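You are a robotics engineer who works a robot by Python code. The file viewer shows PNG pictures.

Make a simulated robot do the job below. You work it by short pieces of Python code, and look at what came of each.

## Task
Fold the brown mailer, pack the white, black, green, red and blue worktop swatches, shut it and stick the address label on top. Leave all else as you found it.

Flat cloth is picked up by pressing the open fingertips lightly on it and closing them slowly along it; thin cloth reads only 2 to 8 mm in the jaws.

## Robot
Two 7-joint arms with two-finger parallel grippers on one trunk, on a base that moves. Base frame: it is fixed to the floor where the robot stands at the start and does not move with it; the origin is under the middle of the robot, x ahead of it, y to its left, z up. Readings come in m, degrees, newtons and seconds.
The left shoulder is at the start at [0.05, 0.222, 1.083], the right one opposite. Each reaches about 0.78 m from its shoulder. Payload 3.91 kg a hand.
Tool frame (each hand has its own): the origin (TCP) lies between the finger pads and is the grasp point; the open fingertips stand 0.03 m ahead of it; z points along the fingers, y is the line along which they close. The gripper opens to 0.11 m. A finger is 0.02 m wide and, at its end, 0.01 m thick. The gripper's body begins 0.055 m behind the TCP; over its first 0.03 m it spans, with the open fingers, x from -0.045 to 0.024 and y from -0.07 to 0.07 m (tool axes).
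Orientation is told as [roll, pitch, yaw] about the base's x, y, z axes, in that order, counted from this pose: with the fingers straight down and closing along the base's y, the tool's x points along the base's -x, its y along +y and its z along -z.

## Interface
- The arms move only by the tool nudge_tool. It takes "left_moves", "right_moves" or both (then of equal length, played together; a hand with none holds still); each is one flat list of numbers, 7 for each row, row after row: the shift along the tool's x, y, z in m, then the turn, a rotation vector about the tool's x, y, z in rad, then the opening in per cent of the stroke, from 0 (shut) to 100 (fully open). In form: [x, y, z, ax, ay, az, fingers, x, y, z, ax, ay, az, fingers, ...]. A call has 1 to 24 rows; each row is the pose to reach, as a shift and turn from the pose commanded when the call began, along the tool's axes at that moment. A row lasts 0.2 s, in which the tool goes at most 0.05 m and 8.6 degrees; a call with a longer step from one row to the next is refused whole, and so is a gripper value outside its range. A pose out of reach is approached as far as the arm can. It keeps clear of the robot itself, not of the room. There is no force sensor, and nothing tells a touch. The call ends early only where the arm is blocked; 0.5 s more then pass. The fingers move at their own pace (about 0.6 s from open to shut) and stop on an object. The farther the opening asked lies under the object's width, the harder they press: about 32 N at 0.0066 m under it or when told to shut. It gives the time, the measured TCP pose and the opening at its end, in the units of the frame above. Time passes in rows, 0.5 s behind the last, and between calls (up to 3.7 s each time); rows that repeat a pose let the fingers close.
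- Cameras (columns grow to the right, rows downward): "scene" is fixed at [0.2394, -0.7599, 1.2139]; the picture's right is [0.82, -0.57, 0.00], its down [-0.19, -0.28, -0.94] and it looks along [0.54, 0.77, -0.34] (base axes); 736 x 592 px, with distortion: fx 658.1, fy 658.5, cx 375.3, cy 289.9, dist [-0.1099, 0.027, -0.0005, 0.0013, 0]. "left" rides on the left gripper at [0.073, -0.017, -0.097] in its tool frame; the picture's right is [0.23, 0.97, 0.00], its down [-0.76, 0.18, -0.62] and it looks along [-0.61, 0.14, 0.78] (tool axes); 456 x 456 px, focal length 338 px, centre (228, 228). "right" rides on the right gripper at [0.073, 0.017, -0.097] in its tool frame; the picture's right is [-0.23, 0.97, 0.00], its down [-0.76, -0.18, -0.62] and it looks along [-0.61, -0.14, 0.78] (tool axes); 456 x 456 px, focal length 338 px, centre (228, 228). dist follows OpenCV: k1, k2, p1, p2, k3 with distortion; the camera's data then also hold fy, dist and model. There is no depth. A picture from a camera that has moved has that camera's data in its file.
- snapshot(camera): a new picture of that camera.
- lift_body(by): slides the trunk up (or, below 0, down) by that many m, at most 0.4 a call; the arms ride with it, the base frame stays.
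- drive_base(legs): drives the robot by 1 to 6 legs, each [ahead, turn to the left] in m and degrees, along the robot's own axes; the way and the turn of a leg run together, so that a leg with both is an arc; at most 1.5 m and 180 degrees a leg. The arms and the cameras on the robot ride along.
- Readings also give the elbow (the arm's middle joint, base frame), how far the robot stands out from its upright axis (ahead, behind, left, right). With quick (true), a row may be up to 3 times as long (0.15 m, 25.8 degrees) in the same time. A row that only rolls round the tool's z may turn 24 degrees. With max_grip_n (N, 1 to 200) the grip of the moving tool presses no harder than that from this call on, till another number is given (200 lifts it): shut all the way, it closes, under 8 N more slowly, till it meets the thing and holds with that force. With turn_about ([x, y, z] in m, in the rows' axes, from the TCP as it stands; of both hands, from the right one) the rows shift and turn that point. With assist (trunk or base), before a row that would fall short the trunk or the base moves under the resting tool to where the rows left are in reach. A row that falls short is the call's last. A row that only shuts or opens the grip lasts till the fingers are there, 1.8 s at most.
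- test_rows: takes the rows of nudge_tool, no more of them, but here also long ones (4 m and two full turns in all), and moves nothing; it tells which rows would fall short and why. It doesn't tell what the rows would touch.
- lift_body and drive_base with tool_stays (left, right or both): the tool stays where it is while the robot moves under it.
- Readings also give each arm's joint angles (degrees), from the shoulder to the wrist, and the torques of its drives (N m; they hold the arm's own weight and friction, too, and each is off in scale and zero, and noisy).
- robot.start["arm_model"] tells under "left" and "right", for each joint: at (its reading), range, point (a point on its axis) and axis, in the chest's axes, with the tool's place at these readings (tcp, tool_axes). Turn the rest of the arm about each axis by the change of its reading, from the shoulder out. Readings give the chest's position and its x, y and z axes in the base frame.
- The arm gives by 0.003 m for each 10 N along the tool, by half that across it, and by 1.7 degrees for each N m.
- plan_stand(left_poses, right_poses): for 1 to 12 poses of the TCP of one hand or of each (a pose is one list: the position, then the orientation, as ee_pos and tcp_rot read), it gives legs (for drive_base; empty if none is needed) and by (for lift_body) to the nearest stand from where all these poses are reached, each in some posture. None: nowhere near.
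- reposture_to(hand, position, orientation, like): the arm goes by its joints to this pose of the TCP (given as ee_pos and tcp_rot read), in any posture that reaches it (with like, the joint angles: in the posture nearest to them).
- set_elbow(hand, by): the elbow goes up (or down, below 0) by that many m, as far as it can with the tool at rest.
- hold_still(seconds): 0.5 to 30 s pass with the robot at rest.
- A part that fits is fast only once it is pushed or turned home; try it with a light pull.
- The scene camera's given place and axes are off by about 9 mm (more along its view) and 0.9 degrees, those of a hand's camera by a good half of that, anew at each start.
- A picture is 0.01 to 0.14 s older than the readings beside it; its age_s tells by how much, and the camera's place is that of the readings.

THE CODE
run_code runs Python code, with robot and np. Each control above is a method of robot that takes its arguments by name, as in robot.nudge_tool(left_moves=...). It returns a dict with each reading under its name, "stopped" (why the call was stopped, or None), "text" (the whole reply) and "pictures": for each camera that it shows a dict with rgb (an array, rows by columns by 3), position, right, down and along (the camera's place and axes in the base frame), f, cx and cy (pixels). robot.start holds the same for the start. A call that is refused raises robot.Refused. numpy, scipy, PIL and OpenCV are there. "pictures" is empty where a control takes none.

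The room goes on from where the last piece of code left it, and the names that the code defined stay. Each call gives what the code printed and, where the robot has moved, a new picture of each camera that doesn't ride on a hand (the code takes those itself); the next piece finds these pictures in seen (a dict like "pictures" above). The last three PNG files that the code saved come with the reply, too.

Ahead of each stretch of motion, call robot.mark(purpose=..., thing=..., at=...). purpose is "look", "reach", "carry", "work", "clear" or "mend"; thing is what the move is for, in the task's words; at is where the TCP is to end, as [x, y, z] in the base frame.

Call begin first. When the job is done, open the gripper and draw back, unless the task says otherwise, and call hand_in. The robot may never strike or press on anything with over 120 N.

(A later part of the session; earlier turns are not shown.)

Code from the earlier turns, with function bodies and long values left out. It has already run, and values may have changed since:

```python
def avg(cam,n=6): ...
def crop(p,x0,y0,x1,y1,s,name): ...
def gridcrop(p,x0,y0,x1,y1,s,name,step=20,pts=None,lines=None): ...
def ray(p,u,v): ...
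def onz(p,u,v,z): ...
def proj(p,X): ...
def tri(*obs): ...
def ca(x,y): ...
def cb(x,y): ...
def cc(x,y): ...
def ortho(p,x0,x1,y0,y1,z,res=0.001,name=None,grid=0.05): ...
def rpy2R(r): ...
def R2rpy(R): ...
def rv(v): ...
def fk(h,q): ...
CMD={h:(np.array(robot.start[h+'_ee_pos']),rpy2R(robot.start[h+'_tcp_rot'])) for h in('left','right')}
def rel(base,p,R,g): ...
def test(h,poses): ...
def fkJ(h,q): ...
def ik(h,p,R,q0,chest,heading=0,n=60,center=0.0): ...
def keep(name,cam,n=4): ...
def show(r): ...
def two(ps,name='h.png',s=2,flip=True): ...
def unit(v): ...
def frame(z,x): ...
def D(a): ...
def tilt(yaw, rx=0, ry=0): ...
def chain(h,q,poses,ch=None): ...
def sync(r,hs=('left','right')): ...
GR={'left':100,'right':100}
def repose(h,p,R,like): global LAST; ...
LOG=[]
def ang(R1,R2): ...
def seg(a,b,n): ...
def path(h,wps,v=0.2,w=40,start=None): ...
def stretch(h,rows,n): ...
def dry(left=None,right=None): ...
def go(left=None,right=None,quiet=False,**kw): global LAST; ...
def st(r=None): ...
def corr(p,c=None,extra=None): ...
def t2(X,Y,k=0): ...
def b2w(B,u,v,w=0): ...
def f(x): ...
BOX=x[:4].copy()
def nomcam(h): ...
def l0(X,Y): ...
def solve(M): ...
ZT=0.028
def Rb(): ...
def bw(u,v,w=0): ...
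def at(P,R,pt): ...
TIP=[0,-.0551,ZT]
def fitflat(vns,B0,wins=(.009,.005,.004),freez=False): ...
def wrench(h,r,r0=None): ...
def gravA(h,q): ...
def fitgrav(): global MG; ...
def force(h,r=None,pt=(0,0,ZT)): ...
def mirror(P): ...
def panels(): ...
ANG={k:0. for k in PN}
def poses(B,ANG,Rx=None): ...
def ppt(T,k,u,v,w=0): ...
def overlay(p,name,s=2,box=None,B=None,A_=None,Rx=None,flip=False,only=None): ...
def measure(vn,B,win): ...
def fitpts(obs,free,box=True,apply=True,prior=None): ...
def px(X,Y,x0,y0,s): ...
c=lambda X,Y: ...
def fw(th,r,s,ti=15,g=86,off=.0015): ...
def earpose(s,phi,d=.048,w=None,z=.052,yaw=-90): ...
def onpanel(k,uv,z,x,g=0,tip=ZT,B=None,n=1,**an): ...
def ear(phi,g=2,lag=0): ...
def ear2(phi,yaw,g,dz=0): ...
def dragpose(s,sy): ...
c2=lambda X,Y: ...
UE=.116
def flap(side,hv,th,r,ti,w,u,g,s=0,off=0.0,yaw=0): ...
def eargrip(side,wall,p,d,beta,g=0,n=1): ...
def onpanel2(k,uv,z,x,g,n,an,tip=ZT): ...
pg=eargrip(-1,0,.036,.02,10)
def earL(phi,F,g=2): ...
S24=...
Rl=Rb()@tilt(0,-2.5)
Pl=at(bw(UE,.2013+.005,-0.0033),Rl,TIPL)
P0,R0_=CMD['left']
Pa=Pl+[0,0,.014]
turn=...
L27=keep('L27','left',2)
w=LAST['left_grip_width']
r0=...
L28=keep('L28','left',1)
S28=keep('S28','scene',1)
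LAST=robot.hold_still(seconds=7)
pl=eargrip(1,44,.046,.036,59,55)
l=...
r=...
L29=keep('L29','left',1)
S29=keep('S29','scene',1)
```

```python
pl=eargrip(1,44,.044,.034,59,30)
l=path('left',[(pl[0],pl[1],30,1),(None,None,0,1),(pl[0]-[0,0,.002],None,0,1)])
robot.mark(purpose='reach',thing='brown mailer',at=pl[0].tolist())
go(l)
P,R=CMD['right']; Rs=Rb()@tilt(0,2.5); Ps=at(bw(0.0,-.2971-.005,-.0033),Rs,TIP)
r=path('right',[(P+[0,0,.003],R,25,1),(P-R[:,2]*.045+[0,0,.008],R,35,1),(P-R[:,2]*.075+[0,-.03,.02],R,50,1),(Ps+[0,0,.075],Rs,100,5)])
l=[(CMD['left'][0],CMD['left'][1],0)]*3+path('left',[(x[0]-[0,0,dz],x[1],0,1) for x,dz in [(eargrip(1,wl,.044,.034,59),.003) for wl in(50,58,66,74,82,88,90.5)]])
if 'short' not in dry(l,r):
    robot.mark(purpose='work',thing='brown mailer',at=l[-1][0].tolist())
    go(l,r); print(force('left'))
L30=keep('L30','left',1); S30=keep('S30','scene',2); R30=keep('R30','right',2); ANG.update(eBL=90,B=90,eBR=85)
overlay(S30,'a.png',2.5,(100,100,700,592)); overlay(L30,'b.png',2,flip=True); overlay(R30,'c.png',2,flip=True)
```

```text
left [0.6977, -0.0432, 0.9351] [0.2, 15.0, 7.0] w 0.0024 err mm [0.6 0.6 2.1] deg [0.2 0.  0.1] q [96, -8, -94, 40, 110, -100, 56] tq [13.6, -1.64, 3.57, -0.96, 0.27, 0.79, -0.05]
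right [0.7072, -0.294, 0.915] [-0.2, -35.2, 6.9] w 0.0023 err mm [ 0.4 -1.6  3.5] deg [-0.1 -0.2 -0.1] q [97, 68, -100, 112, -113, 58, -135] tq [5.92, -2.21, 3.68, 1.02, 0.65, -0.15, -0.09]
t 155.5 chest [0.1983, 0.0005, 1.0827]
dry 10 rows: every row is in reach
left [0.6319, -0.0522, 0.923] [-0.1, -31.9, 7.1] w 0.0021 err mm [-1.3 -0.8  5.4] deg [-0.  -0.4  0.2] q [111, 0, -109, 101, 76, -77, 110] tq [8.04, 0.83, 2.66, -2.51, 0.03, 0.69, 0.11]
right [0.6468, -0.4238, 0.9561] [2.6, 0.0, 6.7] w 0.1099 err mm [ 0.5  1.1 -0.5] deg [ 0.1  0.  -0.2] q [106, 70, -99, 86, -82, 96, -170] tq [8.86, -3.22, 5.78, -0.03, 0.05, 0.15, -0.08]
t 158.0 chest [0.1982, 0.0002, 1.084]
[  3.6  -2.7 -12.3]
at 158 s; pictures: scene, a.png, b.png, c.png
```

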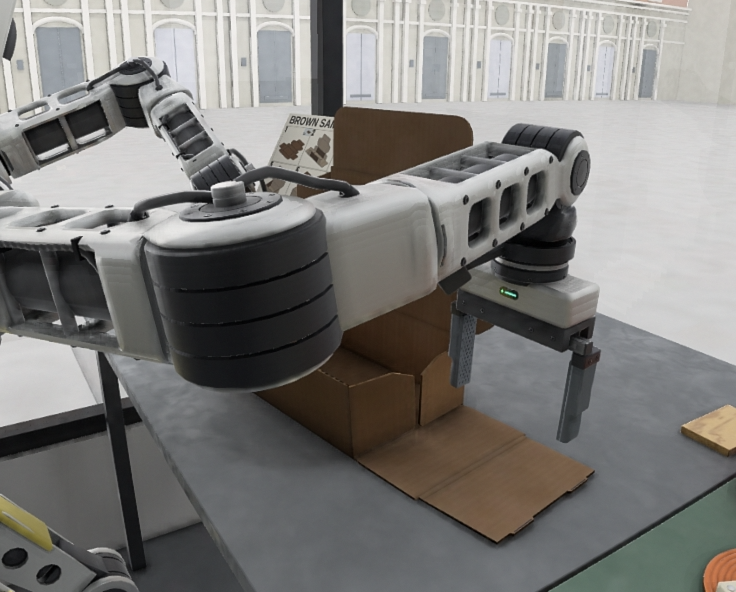

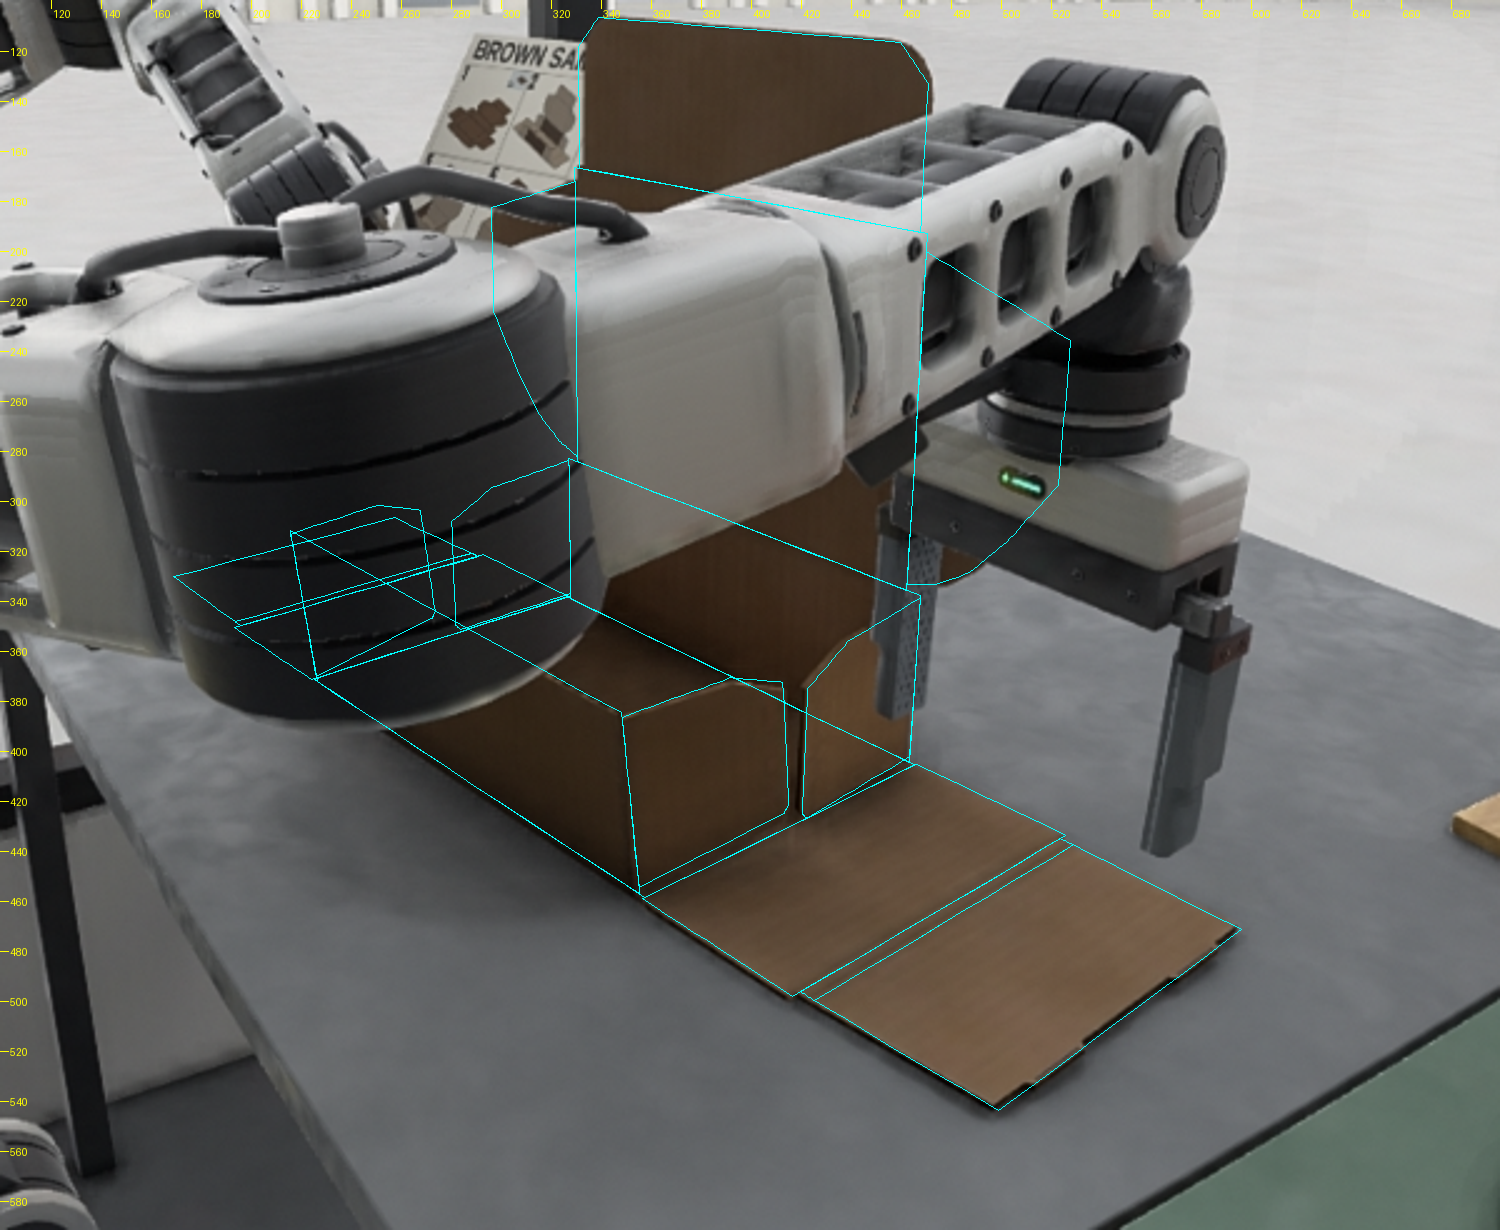

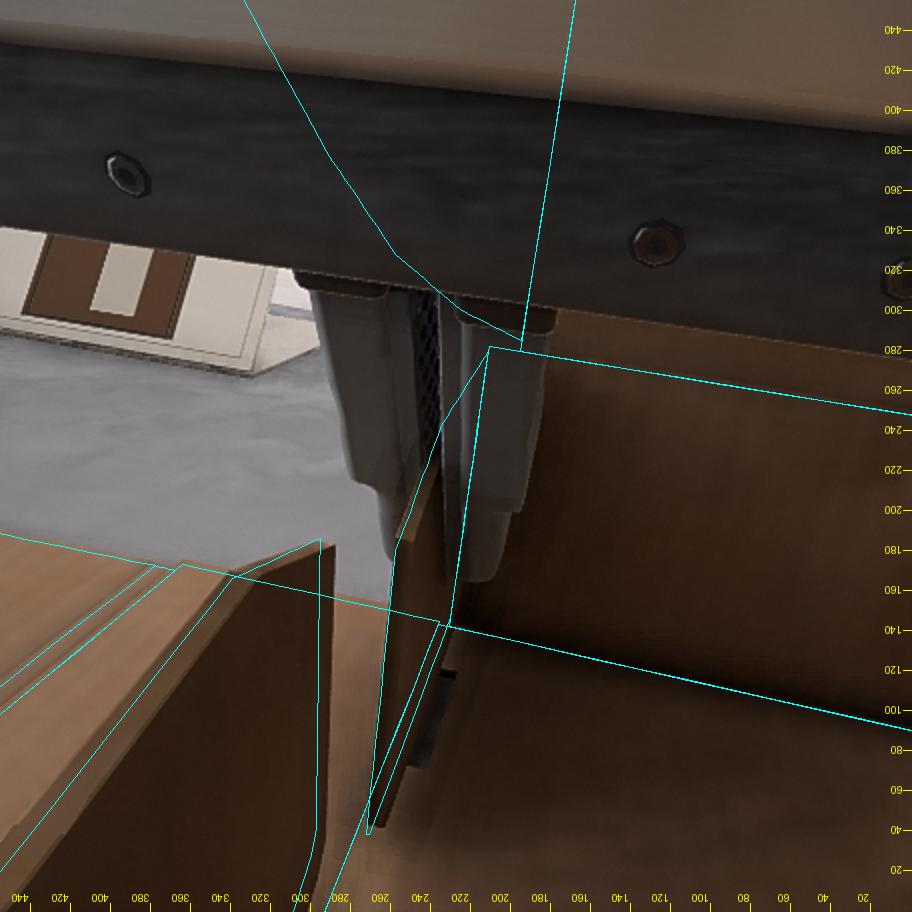

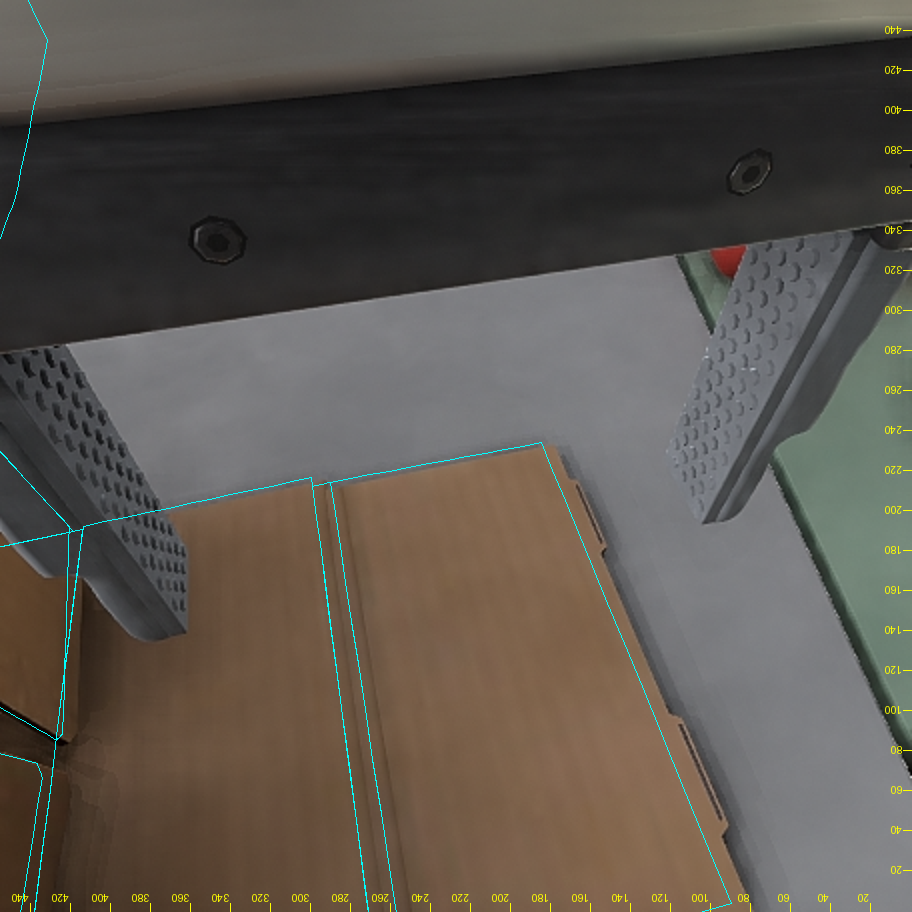

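```python
SKIP={'uf','ul','uk','ut','vl','vd','vt','ve','be','a','b'}
BR=fitflat(['R30'],BOX); fitflat(['S30'],BOX)
for yw in(0,-10):
    print(yw)
    chain('right',LAST['right_joint angles'],[flap(-1,.1272,th,.167,ti,.094,0.0,80,yaw=yw)[:2] for th,ti in((0,2.5),(7,16),(15,35),(30,40),(50,35),(70,25),(90,10))])
```

```text
['R30'] [ 0.6138 -0.1823  0.8545  0.1175] yaw deg 6.73 res 0.29 [41]
['S30'] [ 0.6144 -0.1778  0.8545  0.12  ] yaw deg 6.88 res 0.24 [54]
0
   [ 0.6463 -0.425   0.8815] [2. 0. 7.] [  89.   71.  -92.   87.  -88.   88. -171.] 0.0 0 elbow [ 0.3655 -0.4953  1.0815]
   [ 0.6471 -0.432   0.9117] [16. -0.  7.] [  78.   70.  -71.   77.  -80.   96. -171.] 0.0 8 elbow [ 0.3664 -0.4943  1.0644]
   [ 0.6484 -0.4425  0.9446] [35.  0.  7.] [  67.   63.  -46.   59.  -75.  111. -171.] 0.0 15 elbow [ 0.3884 -0.4804  1.0376]
   [ 0.6469 -0.4304  0.9867] [40.  0.  7.] [  73.   63.  -48.   58.  -69.  114. -171.] 0.003 11 elbow [ 0.3937 -0.4796  1.0519]
   [ 0.6419 -0.3889  1.0293] [35.  0.  7.] [  90.   67.  -69.   70.  -60.  109. -171.] 0.0 1 elbow [ 0.3825 -0.4873  1.0899]
   [ 0.6349 -0.3308  1.0537] [25.  0.  7.] [ 106.   65.  -85.   84.  -60.  103. -160.] 0.0 0 elbow [ 0.3842 -0.4833  1.1246]
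   [ 0.6268 -0.2635  1.0542] [10.  0.  7.] [ 118.   57.  -98.   96.  -64.   99. -145.] 0.0 0 elbow [ 0.4059 -0.4605  1.1653]
-10
   [ 0.6545 -0.4248  0.8815] [ 2.  0. -3.] [  90.   69.  -93.   85.  -87.   87. -161.] 0.0 0 elbow [ 0.3731 -0.492   1.0827]
   [ 0.6553 -0.4317  0.9115] [16.  3. -3.] [  85.   69.  -80.   75.  -77.   94. -170.] 0.0 0 elbow [ 0.3736 -0.4916  1.075 ]
   [ 0.6566 -0.4421  0.9442] [35.  6. -1.] [  75.   64.  -59.   56.  -70.  108. -171.] 0.0 7 elbow [ 0.3934 -0.48    1.0537]
   [ 0.6551 -0.4299  0.9862] [40.  6. -1.] [  82.   64.  -65.   55.  -63.  111. -171.] 0.0 4 elbow [ 0.3966 -0.4796  1.0714]
   [ 0.6501 -0.3886  1.0289] [35.  6. -1.] [  97.   66.  -80.   68.  -57.  106. -165.] 0.0 0 elbow [ 0.3861 -0.4847  1.1042]
   [ 0.6431 -0.3305  1.0534] [25.  4. -2.] [ 110.   64.  -91.   82.  -58.  101. -152.] 0.0 0 elbow [ 0.3878 -0.4797  1.1341]
   [ 0.635  -0.2632  1.0541] [10.  2. -3.] [ 120.   56. -100.   94.  -64.   98. -137.] 0.0 0 elbow [ 0.4094 -0.4562  1.1706]
at 158 s; pictures: none, as the robot has not moved
```

```python
def side(s,dv,dz,ti,pit,w,u,g,yaw=0,pt=None):
    """outer pad's tip at dv outside the side crease and dz above the table; ti: lean outward, pit: lean toward the robot"""
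    R=Rb()@tilt(yaw,-s*ti)@rv([0,-D(pit),0])
    return (at(bw(u,s*(.1272+dv),dz-.003),R,pt if pt is not None else [0,s*w/2,ZT]),R,g,1)
def pol(r,th): return r*np.cos(D(th)),r*np.sin(D(th))
PATH=((0,.167,2.5),(4,.1655,9),(9,.164,17),(15,.162,25),(22,.159,31),(30,.153,35),(42,.132,35),(58,.112,30),(74,.103,19),(86,.103,10))
for k,yw in((.5,0),(.8,0),(.6,-4)):
    print(k,yw)
    chain('right',LAST['right_joint angles'],[side(-1,*pol(r,th),ti,k*(ti-2.5),.094,0.0,80,yaw=yw)[:2] for th,r,ti in PATH])
```

```text
0.5 0
   [ 0.6463 -0.425   0.8815] [2. 0. 7.] [  89.   71.  -92.   87.  -88.   88. -171.] 0.0 0 elbow [ 0.3655 -0.4953  1.0815]
   [ 0.6449 -0.427   0.898 ] [ 9. -3.  6.] [  83.   73.  -80.   86.  -84.   88. -171.] 0.0 3 elbow [ 0.3525 -0.5004  1.0732]
   [ 0.6432 -0.4293  0.9175] [17. -7.  5.] [  69.   75.  -61.   84.  -80.   91. -171.] 0.0 6 elbow [ 0.3405 -0.5037  1.0584]
   [ 0.6414 -0.4299  0.9382] [ 25. -10.   2.] [  51.   73.  -34.   82.  -78.   95. -171.] 0.0 7 elbow [ 0.3351 -0.5021  1.0331]
   [ 0.6394 -0.4257  0.9585] [ 32. -12.  -1.] [  42.   70.  -19.   81.  -77.   99. -171.] 0.0 5 elbow [ 0.3352 -0.4983  1.0154]
   [ 0.6371 -0.4142  0.977 ] [ 36. -13.  -3.] [  40.   70.  -15.   83.  -74.   98. -171.] 0.0 2 elbow [ 0.3323 -0.4988  1.0136]
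   [ 0.633  -0.3801  0.9888] [ 36. -13.  -3.] [  42.   71.  -17.   90.  -72.   95. -166.] 0.0 0 elbow [ 0.3295 -0.5012  1.0201]
   [ 0.629  -0.3375  0.9935] [ 31. -12.  -0.] [  55.   73.  -34.   98.  -72.   92. -158.] 0.0 0 elbow [ 0.3381 -0.5024  1.0411]
   [ 0.627  -0.2982  0.992 ] [19. -8.  4.] [  86.   70.  -68.  103.  -74.   92. -150.] 0.0 0 elbow [ 0.3665 -0.4949  1.0814]
   [ 0.6259 -0.2709  0.9899] [10. -4.  6.] [ 104.   64.  -90.  104.  -75.   92. -144.] 0.0 0 elbow [ 0.3938 -0.4787  1.1204]
0.8 0
   [ 0.6463 -0.425   0.8815] [2. 0. 7.] [  89.   71.  -92.   87.  -88.   88. -171.] 0.0 0 elbow [ 0.3655 -0.4953  1.0815]
   [ 0.644  -0.4271  0.8979] [ 9. -5.  6.] [  82.   75.  -79.   88.  -84.   86. -171.] 0.0 3 elbow [ 0.3454 -0.5029  1.0725]
   [ 0.6411 -0.4295  0.9171] [ 17. -11.   3.] [  65.   78.  -57.   88.  -79.   85. -171.] 0.0 6 elbow [ 0.324  -0.5086  1.0591]
   [ 0.6382 -0.4299  0.9374] [ 26. -16.  -1.] [  35.   75.  -18.   88.  -78.   88. -171.] 0.0 6 elbow [ 0.3104 -0.5072  1.0257]
   [ 0.6354 -0.4255  0.9574] [ 33. -19.  -5.] [  24.   68.    2.   89.  -81.   93. -171.] 0.0 3 elbow [ 0.3104 -0.4978  0.9906]
   [ 0.6326 -0.4138  0.9756] [ 38. -21.  -9.] [  20.   68.    8.   92.  -78.   91. -170.] 0.0 0 elbow [ 0.304 -0.498  0.987]
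   [ 0.6285 -0.3796  0.9874] [ 38. -21.  -9.] [  20.   69.    6.   99.  -77.   89. -163.] 0.0 0 elbow [ 0.303  -0.4997  0.9914]
   [ 0.6252 -0.3373  0.9925] [ 32. -19.  -5.] [  35.   74.  -13.  105.  -76.   86. -156.] 0.0 0 elbow [ 0.3139 -0.5058  1.0225]
   [ 0.6246 -0.2983  0.9916] [ 19. -12.   2.] [  76.   72.  -58.  108.  -78.   89. -149.] 0.0 0 elbow [ 0.3539 -0.4997  1.0685]
   [ 0.6248 -0.271   0.9898] [10. -6.  6.] [ 102.   65.  -87.  107.  -76.   91. -143.] 0.0 0 elbow [ 0.3887 -0.4823  1.1147]
0.6 -4
   [ 0.6495 -0.4248  0.8815] [2. 0. 3.] [  90.   70.  -92.   86.  -87.   87. -167.] 0.0 0 elbow [ 0.3686 -0.494   1.082 ]
   [ 0.6479 -0.4266  0.898 ] [ 9. -3.  2.] [  84.   73.  -82.   86.  -84.   87. -170.] 0.0 0 elbow [ 0.3533 -0.5002  1.0754]
   [ 0.6458 -0.4288  0.9174] [17. -7.  0.] [  73.   76.  -66.   85.  -79.   88. -171.] 0.0 2 elbow [ 0.3376 -0.5051  1.0641]
   [ 0.6435 -0.4292  0.9381] [ 25. -11.  -3.] [  55.   76.  -41.   84.  -76.   90. -171.] 0.0 3 elbow [ 0.3265 -0.5065  1.0456]
   [ 0.6413 -0.4249  0.9584] [ 32. -13.  -5.] [  41.   73.  -20.   84.  -76.   93. -171.] 0.0 0 elbow [ 0.3239 -0.5035  1.0235]
   [ 0.6388 -0.4133  0.9769] [ 36. -14.  -8.] [  36.   72.  -12.   86.  -74.   94. -168.] 0.0 0 elbow [ 0.3214 -0.5024  1.0161]
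   [ 0.6347 -0.3791  0.9887] [ 36. -14.  -8.] [  38.   73.  -14.   93.  -73.   91. -161.] 0.0 0 elbow [ 0.3206 -0.5037  1.0205]
   [ 0.631  -0.3367  0.9935] [ 31. -12.  -5.] [  54.   74.  -33.  100.  -73.   89. -154.] 0.0 0 elbow [ 0.3319 -0.5045  1.0423]
   [ 0.6294 -0.2976  0.992 ] [19. -8. -0.] [  86.   71.  -68.  104.  -76.   90. -146.] 0.0 0 elbow [ 0.365  -0.4956  1.0816]
   [ 0.6288 -0.2705  0.9899] [10. -4.  2.] [ 105.   63.  -91.  104.  -75.   91. -140.] 0.0 0 elbow [ 0.3943 -0.4782  1.1218]
at 158 s; pictures: none, as the robot has not moved
```

```python
Pg,Rg=pg[0],pg[1]
for X,Y in((1003,87),(1035,130),(1085,103),(1078,58),(1030,57)):
    o,d=ray(corr(S24),*c2(X,Y)); o=Rg.T@(o-Pg); d=Rg.T@d; print(o+d*(.012-o[1])/d[1])
def side(s,dv,dz,ti,pit,w,u,g,yaw=0,pt=None):
    R=Rb()@rv([D(-s*ti),0,0])@rv([0,-D(pit),0])@tilt(yaw)
    sy=s if yaw==0 else -s
    return (at(bw(u,s*(.1272+dv),dz-.003),R,pt if pt is not None else [0,sy*w/2,ZT]),R,g,1)
def hull(P,R):
    pts=[[x,y,z] for x in(-.045,.024) for y in(-.07,.07) for z in(-.055,-.1)]+[[.1,0,-.105],[.078,0,-.08],[.085,0,-.125],[-.04,0,-.2],[.04,0,-.2]]
    return (np.array(pts)@R.T+P-bw(0,0,-.003))@Rb()
PIT=(0,1,3,5,8,11,14,15,15,15)
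ps=[side(-1,*pol(r,th),ti,pi_,.094,-.012,80,yaw=180) for (th,r,ti),pi_ in zip(PATH,PIT)]
chain('right',[89,71,-92,87,-88,88,9],[p[:2] for p in ps])
for p in ps: H=hull(*p[:2]); print(H[H[:,0].argmax()],H[H[:,2].argmin()])
```

```text
[ 0.1088  0.012  -0.1141]
[ 0.0886  0.012  -0.0987]
[ 0.0639  0.012  -0.1079]
[ 0.0719  0.012  -0.1241]
[ 0.0975  0.012  -0.1245]
   [ 0.6344 -0.4265  0.8815] [  -3.    0. -173.] [ 90.  73. -92.  90. -88.  87.  10.] 0.0 0 elbow [ 0.3543 -0.4999  1.0821]
   [ 0.6341 -0.4283  0.898 ] [  -9.    1. -173.] [ 91.  74. -91.  87. -81.  88.   6.] 0.0 0 elbow [ 0.349  -0.5019  1.0849]
   [ 0.6334 -0.4306  0.9176] [ -17.    3. -174.] [ 92.  75. -90.  83. -73.  89.   1.] 0.0 0 elbow [ 0.3422 -0.5042  1.0871]
   [ 0.6325 -0.4311  0.9386] [ -25.    5. -175.] [ 94.  76. -90.  79. -65.  91.  -2.] 0.0 0 elbow [ 0.3377 -0.5056  1.0892]
   [ 0.6305 -0.4271  0.959 ] [ -31.    7. -177.] [ 94.  78. -88.  78. -59.  91.  -2.] 0.0 0 elbow [ 0.3294 -0.5081  1.0897]
   [ 0.6277 -0.4157  0.9775] [ -36.    9. -180.] [ 94.  80. -85.  81. -55.  89.  -0.] 0.0 0 elbow [ 0.3191 -0.5108  1.0892]
   [ 0.6221 -0.3815  0.989 ] [-36.  11. 179.] [ 91.  83. -81.  91. -56.  84.   7.] 0.0 0 elbow [ 0.3061 -0.5137  1.0877]
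   [ 0.6165 -0.3389  0.9934] [-31.  13. 179.] [ 91.  82. -78. 102. -62.  80.  18.] 0.0 0 elbow [ 0.308  -0.5133  1.0884]
   [ 0.6118 -0.2998  0.9914] [ -20.   14. -178.] [ 95.  78. -80. 112. -74.  81.  31.] 0.0 0 elbow [ 0.3295 -0.5079  1.0943]
   [ 0.6086 -0.2728  0.989 ] [ -10.   15. -176.] [102.  72. -86. 117. -82.  84.  40.] 0.0 0 elbow [ 0.3543 -0.4989  1.1069]
[ 0.088  -0.253   0.1349] [-0.057  -0.3208  0.0819]
[ 0.0857 -0.267   0.152 ] [-0.0584 -0.3279  0.0891]
[ 0.0809 -0.2846  0.1714] [-0.0613 -0.3347  0.0959]
[ 0.076  -0.3008  0.1898] [-0.0641 -0.3378  0.1036]
[ 0.0685 -0.3093  0.2086] [-0.0681 -0.3334  0.1128]
[ 0.0608 -0.307   0.226 ] [-0.072  -0.3203  0.123 ]
[ 0.0529 -0.2747  0.2408] [-0.0757 -0.2841  0.1322]
[ 0.0502 -0.223   0.2522] [-0.0769 -0.2407  0.1428]
[ 0.0502 -0.1614  0.2603] [-0.0769 -0.1996  0.1563]
[ 0.0502 -0.1149  0.2629] [-0.0769 -0.1689  0.1662]
at 158 s; pictures: none, as the robot has not moved
```

```python
BL_=BOX.copy(); BOX[:]=[0.6145,-0.1810,0.8545,0.1185]
US=-.012; pe=side(-1,.170+.0052,-.0004,2.5,0,.1102,US,100,yaw=180)
P0,R0_=CMD['right']; rows=[]
for s in np.arange(1,23)/22:
    P=P0+(pe[0]+[0,0,.012]-P0)*np.array([s,s,s**2.5])+Rb()@np.array([-.022,-.008,0])*np.sin(np.pi*s)**.7
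    rows.append((P,Rb()@rv([D(2.5),0,0])@tilt(-180*s),100))
r=rows+path('right',[(pe[0]+[0,0,.003],pe[1],100,1),pe],start=rows[-1])
if 'short' not in dry(right=r):
    robot.mark(purpose='reach',thing='brown mailer',at=pe[0].tolist())
    go(right=r); print(force('left'),force('right'))
R31=keep('R31','right',2); overlay(R31,'c.png',2,flip=True)
```

```text
dry 24 rows: right hand would fall short: row 22, 23, 24 (row 22: joint 7 at its end (1 is at the shoulder); short by 0.005 m and 178.0 degrees; another posture of the arm reaches the last pose; with assist the robot looks for a place from which the rows are in reach)
at 158 s; pictures: scene, c.png
```

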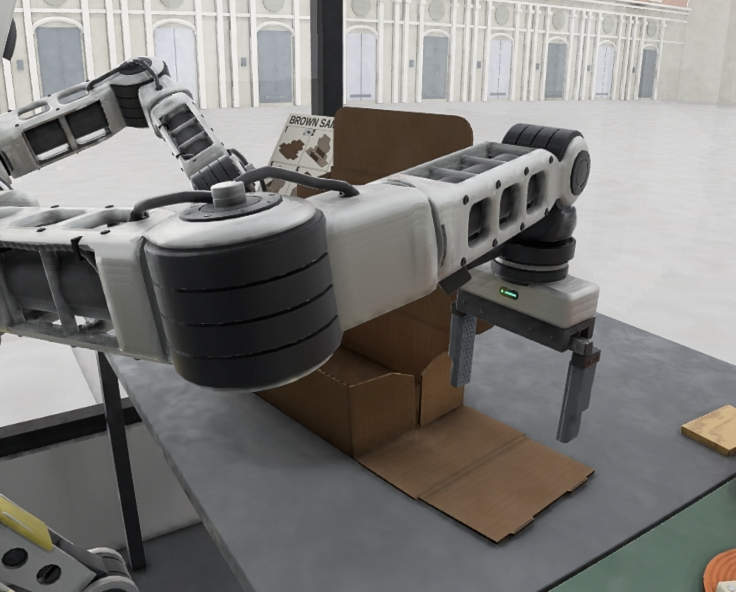

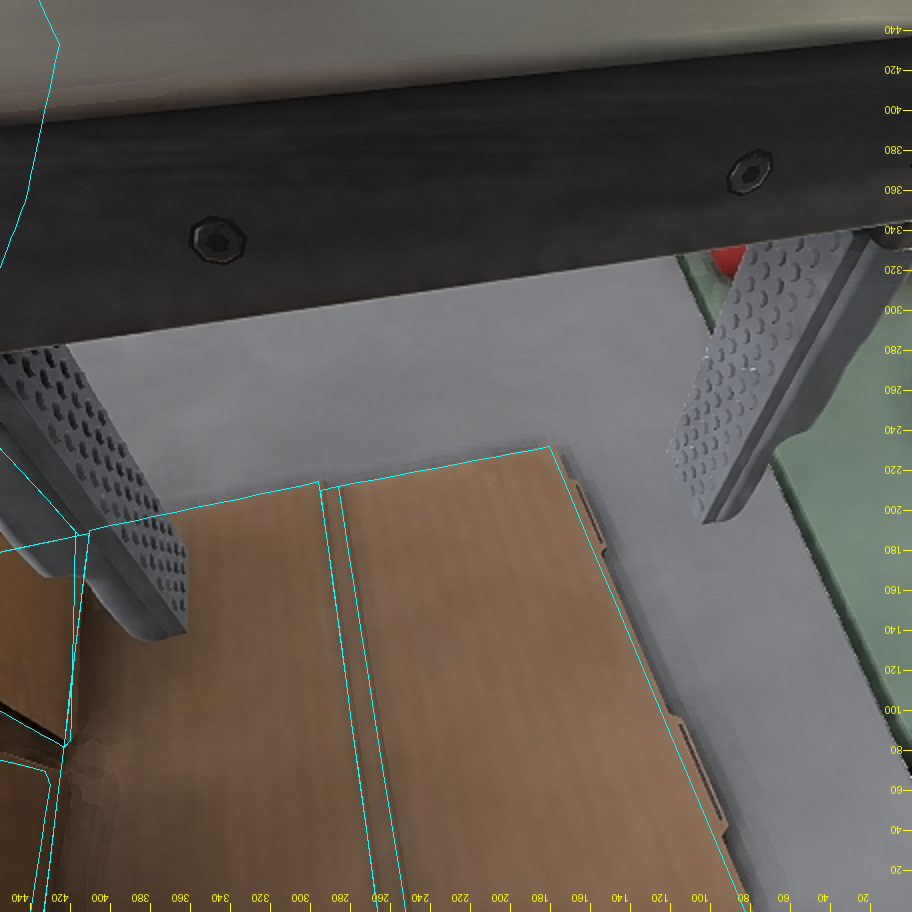

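```python
def flat(h,rows):
    out=[]; prev=np.zeros(3)
    for x in rows:
        a=rel(CMD[h],x[0],x[1],min(100,max(0,x[2]))); w_=np.array(a[3:6]); n=np.linalg.norm(w_)
        if n>1e-6:
            w2=w_*(1-2*np.pi/n)
            if np.linalg.norm(w2-prev)<np.linalg.norm(w_-prev): w_=w2
        prev=w_; a[3:6]=[float(t) for t in w_]; out+=a
    return out
def dry(left=None,right=None):
    kw={}; n=max(len(left or []),len(right or []))
    for h,rows in(('left',left),('right',right)):
        if rows:
            rows=rows+[rows[-1]]*(n-len(rows))
            if n>24: rows=[rows[i] for i in np.linspace(0,n-1,24).round().astype(int)]
            kw[h+'_moves']=flat(h,rows)
    try: t=robot.test_rows(**kw)['text']
    except robot.Refused as e: t='short REFUSED '+str(e)
    print('dry',n,'rows:',t); return t
def go(left=None,right=None,quiet=False,**kw):
    global LAST
    n=max(len(left or []),len(right or [])); R_={}
    for h,rows in(('left',left),('right',right)):
        if rows: R_[h]=rows+[rows[-1]]*(n-len(rows))
    for i in range(0,n,24):
        r=robot.nudge_tool(**{h+'_moves':flat(h,rows[i:i+24]) for h,rows in R_.items()},**kw); LAST=r
        for h,rows in R_.items():
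            x=rows[min(i+24,n)-1]; CMD[h]=(x[0],x[1]); GR[h]=x[2]
        LOG.append(({h:CMD[h] for h in CMD},{k:v for k,v in r.items() if k!='pictures'}))
        extra=[l for l in r['text'].split('\n') if l.split(':')[0] not in r]
        if extra: print('NOTE',extra)
        if r['stopped']: print('STOPPED',r['stopped']); st(); raise RuntimeError('stopped')
    if not quiet: st()
    return r
rows=[]
for s in np.arange(1,22)/21:
    P=P0+(pe[0]+[0,0,.012]-P0)*np.array([s,s,s**2.5])+Rb()@np.array([-.022,-.008,0])*max(0,np.sin(np.pi*s))**.7
    rows.append((P,Rb()@rv([D(2.5),0,0])@tilt(-174*s),100))
r=rows+path('right',[(pe[0]+[0,0,.004],Rb()@rv([D(2.5),0,0])@tilt(-179.5),100,1),(pe[0],None,100,1)],start=rows[-1])
if 'short' not in dry(right=r):
    robot.mark(purpose='reach',thing='brown mailer',at=pe[0].tolist())
    go(right=r); print(force('left'),force('right'))
    R31=keep('R31','right',2); overlay(R31,'c.png',2,flip=True)
```

```text
dry 23 rows: every row is in reach
left [0.632, -0.0523, 0.923] [-0.1, -31.9, 7.1] w 0.0021 err mm [-1.2 -0.9  5.4] deg [-0.  -0.4  0.2] q [111, 0, -109, 101, 76, -77, 110] tq [7.94, 0.39, 2.23, -2.62, 0.01, 0.67, 0.12]
right [0.6311, -0.429, 0.8831] [-2.5, 0.6, -172.5] w 0.1099 err mm [-0.9  0.2  1.6] deg [ 0.1 -0.6  0.2] q [100, 74, -104, 91, -85, 84, 9] tq [7.66, -0.97, 5.15, 0.01, 0.17, 0.26, -0.04]
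t 162.8 chest [0.1981, 0.0003, 1.0841]
[  4.2  -2.7 -13.3] [-0.2  0.4 -2.2]
at 163 s; pictures: scene, c.png
```

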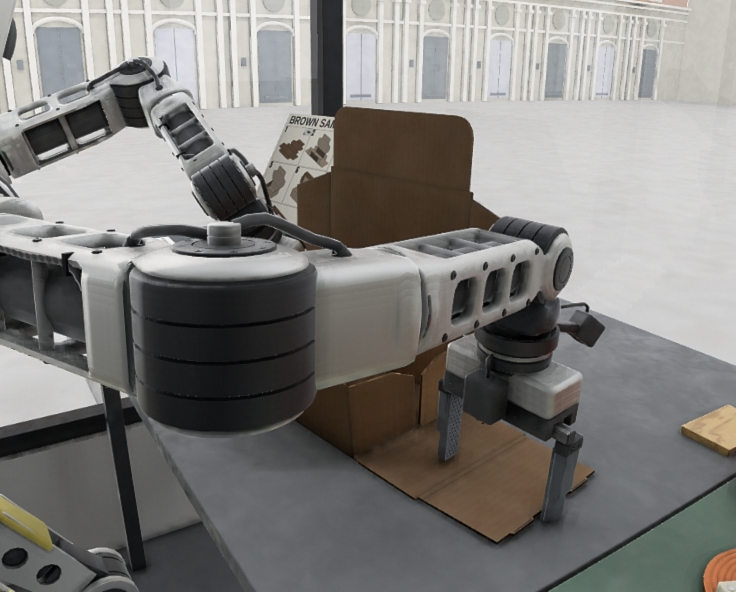

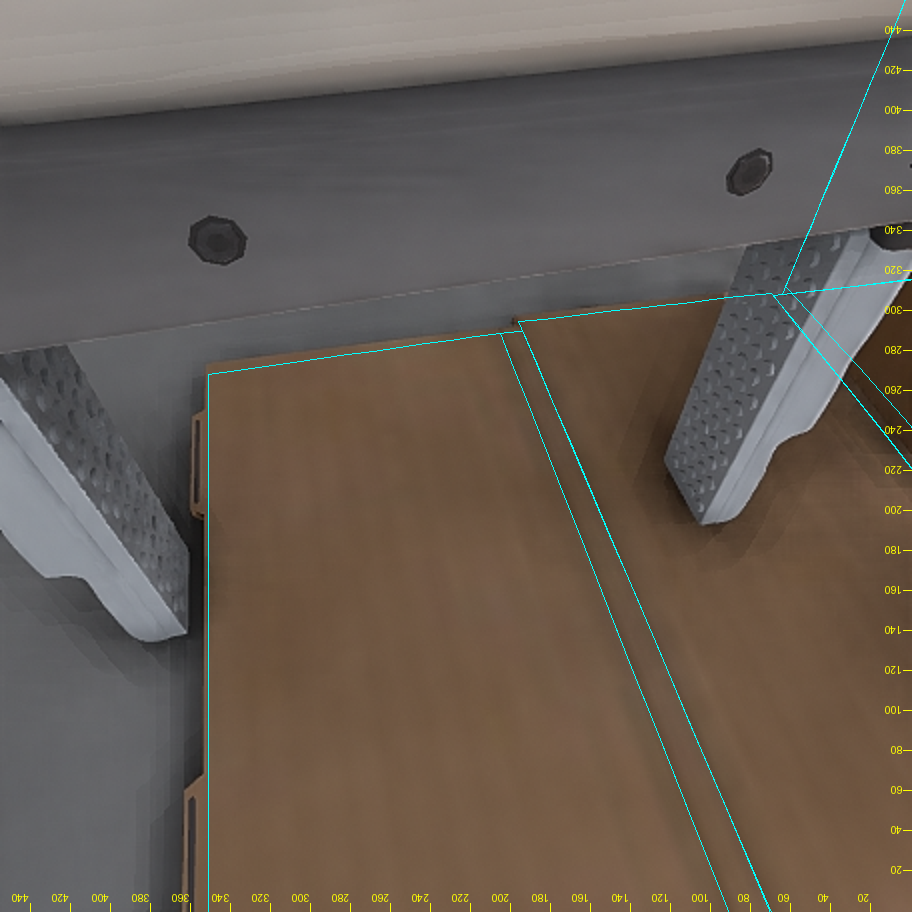

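```python
robot.mark(purpose='work',thing='brown mailer',at=ps[-1][0].tolist())
go(right=path('right',[(None,None,80,1)]),max_grip_n=2.6); w=LAST['right_grip_width']; print(force('left'),force('right'))
r0=.1752-(.1102-w)/2; print('r0',r0)
if w>0.0895:
    r0=min(r0,.1675)
    r=path('right',[side(-1,*pol(r0-d,th),ti,pi_,w,US,80,yaw=180) for th,d,ti,pi_ in((3,.001,7,.5),(7,.0025,14,2),(12,.004,21,4),(18,.0065,28,7),(25,.011,33,10),(31,.017,35,12))])
    if 'short' not in dry(right=r):
        go(right=r); print(force('left'),force('right',pt=(0,.044,ZT)))
R32=keep('R32','right',1); S32=keep('S32','scene',1); ANG['oR']=33
overlay(S32,'a.png',2.5,(100,100,700,592)); overlay(R32,'c.png',2,flip=True)
```

```text
left [0.6322, -0.0523, 0.923] [-0.1, -31.9, 7.1] w 0.0021 err mm [-1.  -0.9  5.4] deg [-0.  -0.4  0.2] q [111, 0, -109, 101, 76, -77, 110] tq [8.34, 0.63, 2.52, -2.21, 0.05, 0.74, 0.14]
right [0.6318, -0.4307, 0.8821] [-1.9, 0.3, -172.9] w 0.0984 err mm [-0.2 -1.5  0.6] deg [-0.6 -0.4 -0.2] q [100, 73, -104, 91, -85, 84, 10] tq [8.25, -3.19, 5.79, 1.16, 1.02, 0.02, -0.13]
t 167.9 chest [0.1982, 0.0, 1.0841]
[  3.2  -2.8 -12.3] [-0.1  4.6 -1. ]
r0 0.1693
dry 6 rows: every row is in reach
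left [0.6338, -0.0527, 0.9221] [-0.2, -32.1, 7.0] w 0.0021 err mm [ 0.6 -1.3  4.5] deg [-0.1 -0.6  0. ] q [111, 0, -110, 101, 76, -77, 110] tq [8.27, 0.42, 2.73, -1.81, 0.22, 1.01, 0.14]
right [0.6245, -0.4134, 0.9805] [-35.7, 10.0, 180.0] w 0.0892 err mm [ 0.3 -0.3  0.8] deg [ 0.1 -0.2  0.2] q [101, 82, -94, 84, -54, 87, 0] tq [7.07, -2.46, 6.08, 0.78, 1.07, -0.05, -0.2]
t 170.3 chest [0.1983, 0.0001, 1.0841]
[  2.3  -3.7 -12.7] [ 0.7  2.3 -0.5]
at 170 s; pictures: scene, a.png, c.png
```

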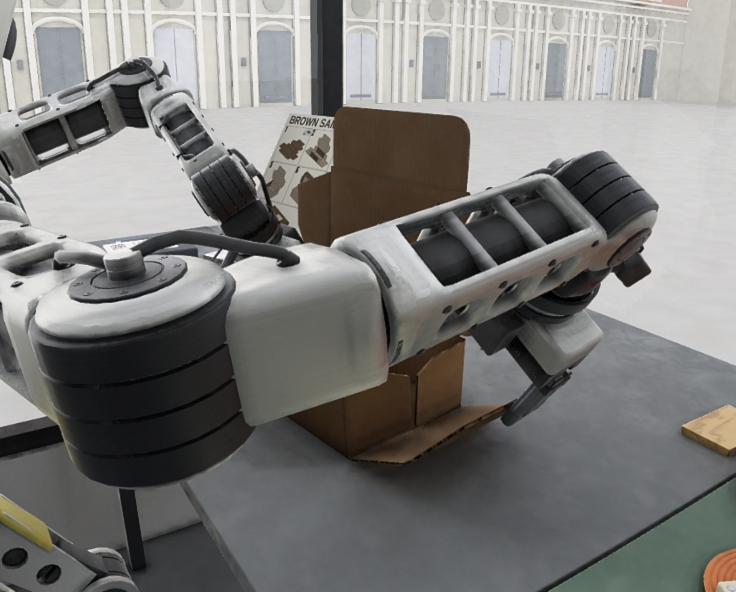

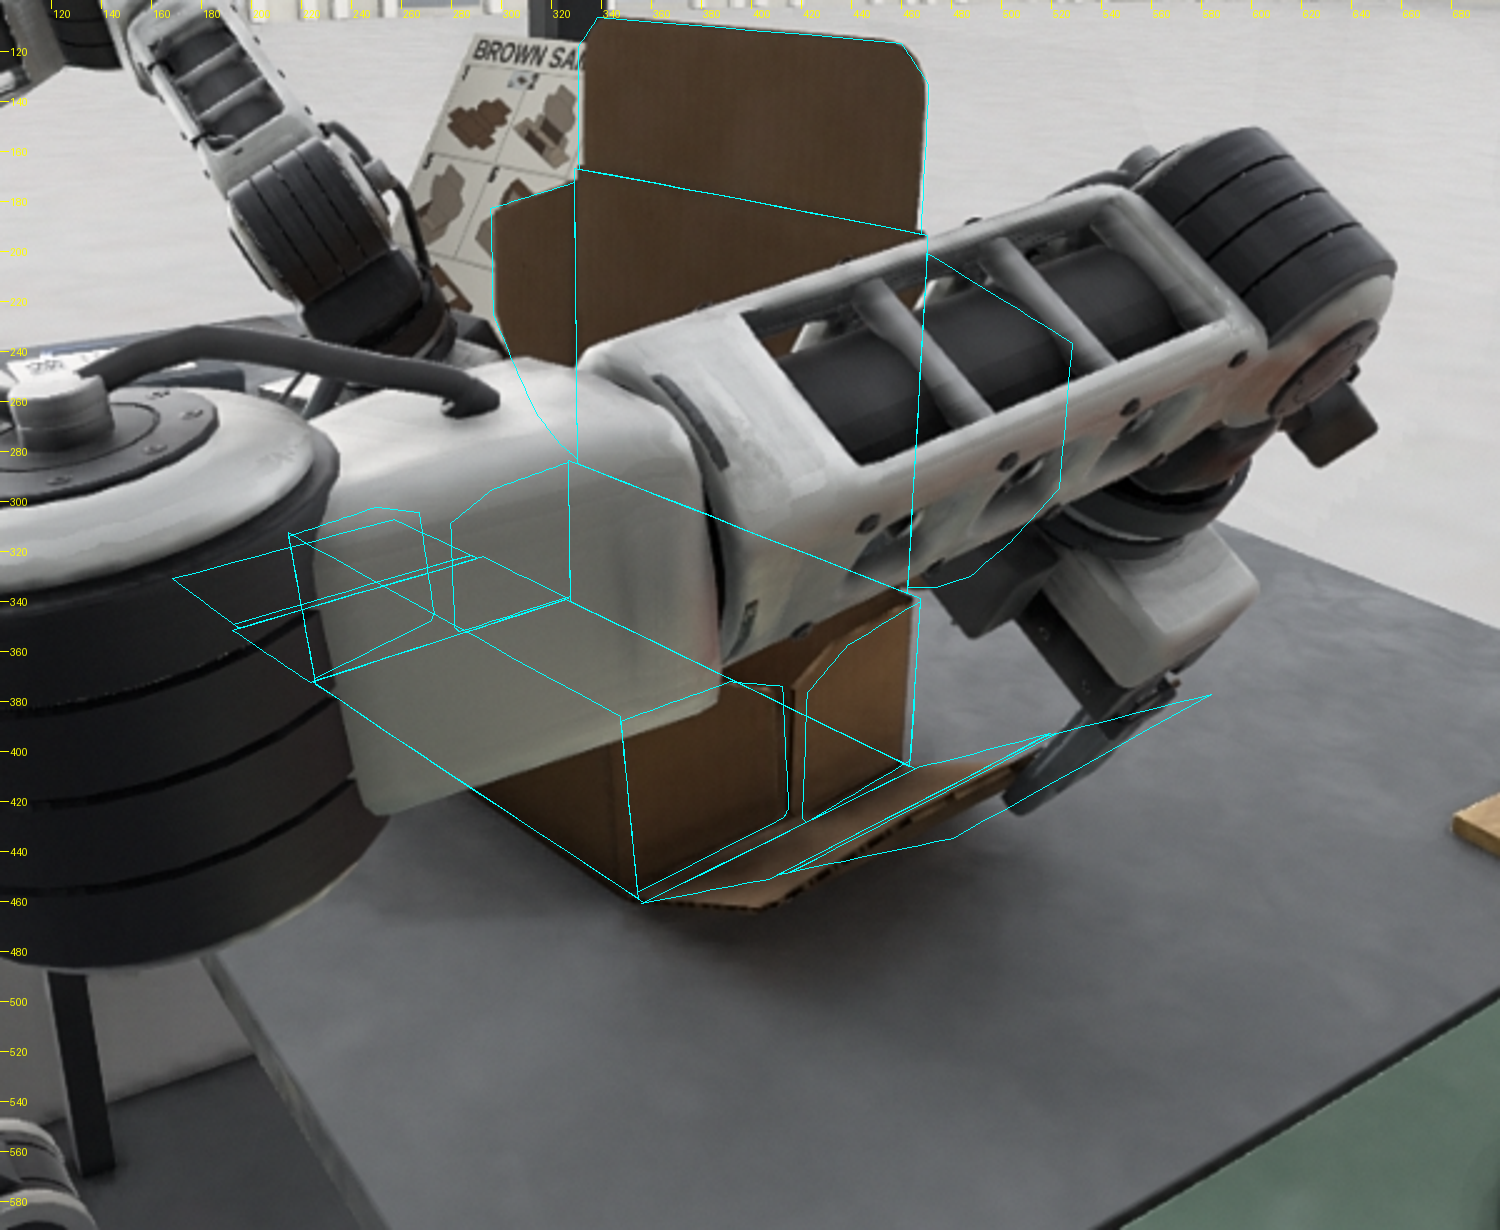

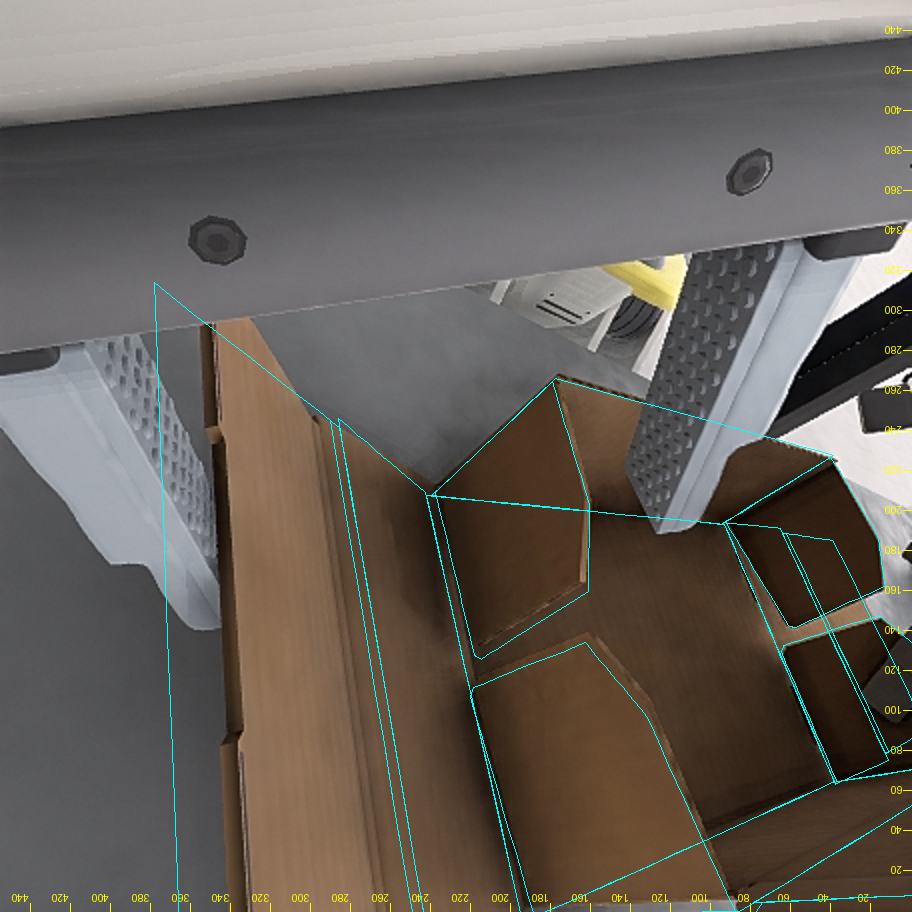

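```python
c3=lambda X,Y:px(X,Y,100,100,2.5)
ANG.update(oR=24,sR=15,iR=15)
fitpts([('S32','oR',(-.082,-.2097,0),c3(765,908)),('S32','iR',(-.0755,-.2971,0),c3(887,822)),('R32','oR',(-.082,-.2097,0.0015),t2(315,416)),('R32','iR',(-.027,-.2971,0),t2(219,440)),('R32','iR',(.027,-.2971,0),t2(236,735)),('S32','base',(-.082,-.125,0),c3(632,900)),('S32','B',(.0807,-.124,0),c3(906,765)),('R32','base',(-.0807,-.125,0.0015),t2(433,490))],['oR','sR','iR'],prior=[.003,.003,.02])
overlay(S32,'a.png',5,(300,330,600,500)); overlay(R32,'c.png',3,flip=True)
T=poses(BOX,ANG); P,R=CMD['right']; tip=P+R@np.array([0,.0446,ZT]); print(T['iR'][0].T@(tip-T['iR'][1]))
```

```text
{'oR': np.float64(25.4), 'sR': np.float64(-29.9), 'iR': np.float64(54.6)} [ 0.6146 -0.1815  0.8545  0.0916] yaw 5.25 res [-0.   1.6 10.2 -0.9 -1.   0.1 -0.5 -2.2  0.4  0.5 -1.5  0.9  1.4  2.3 -0.3  1. ]
[-0.0053 -0.278  -0.0056]
at 170 s; pictures: a.png, c.png
```

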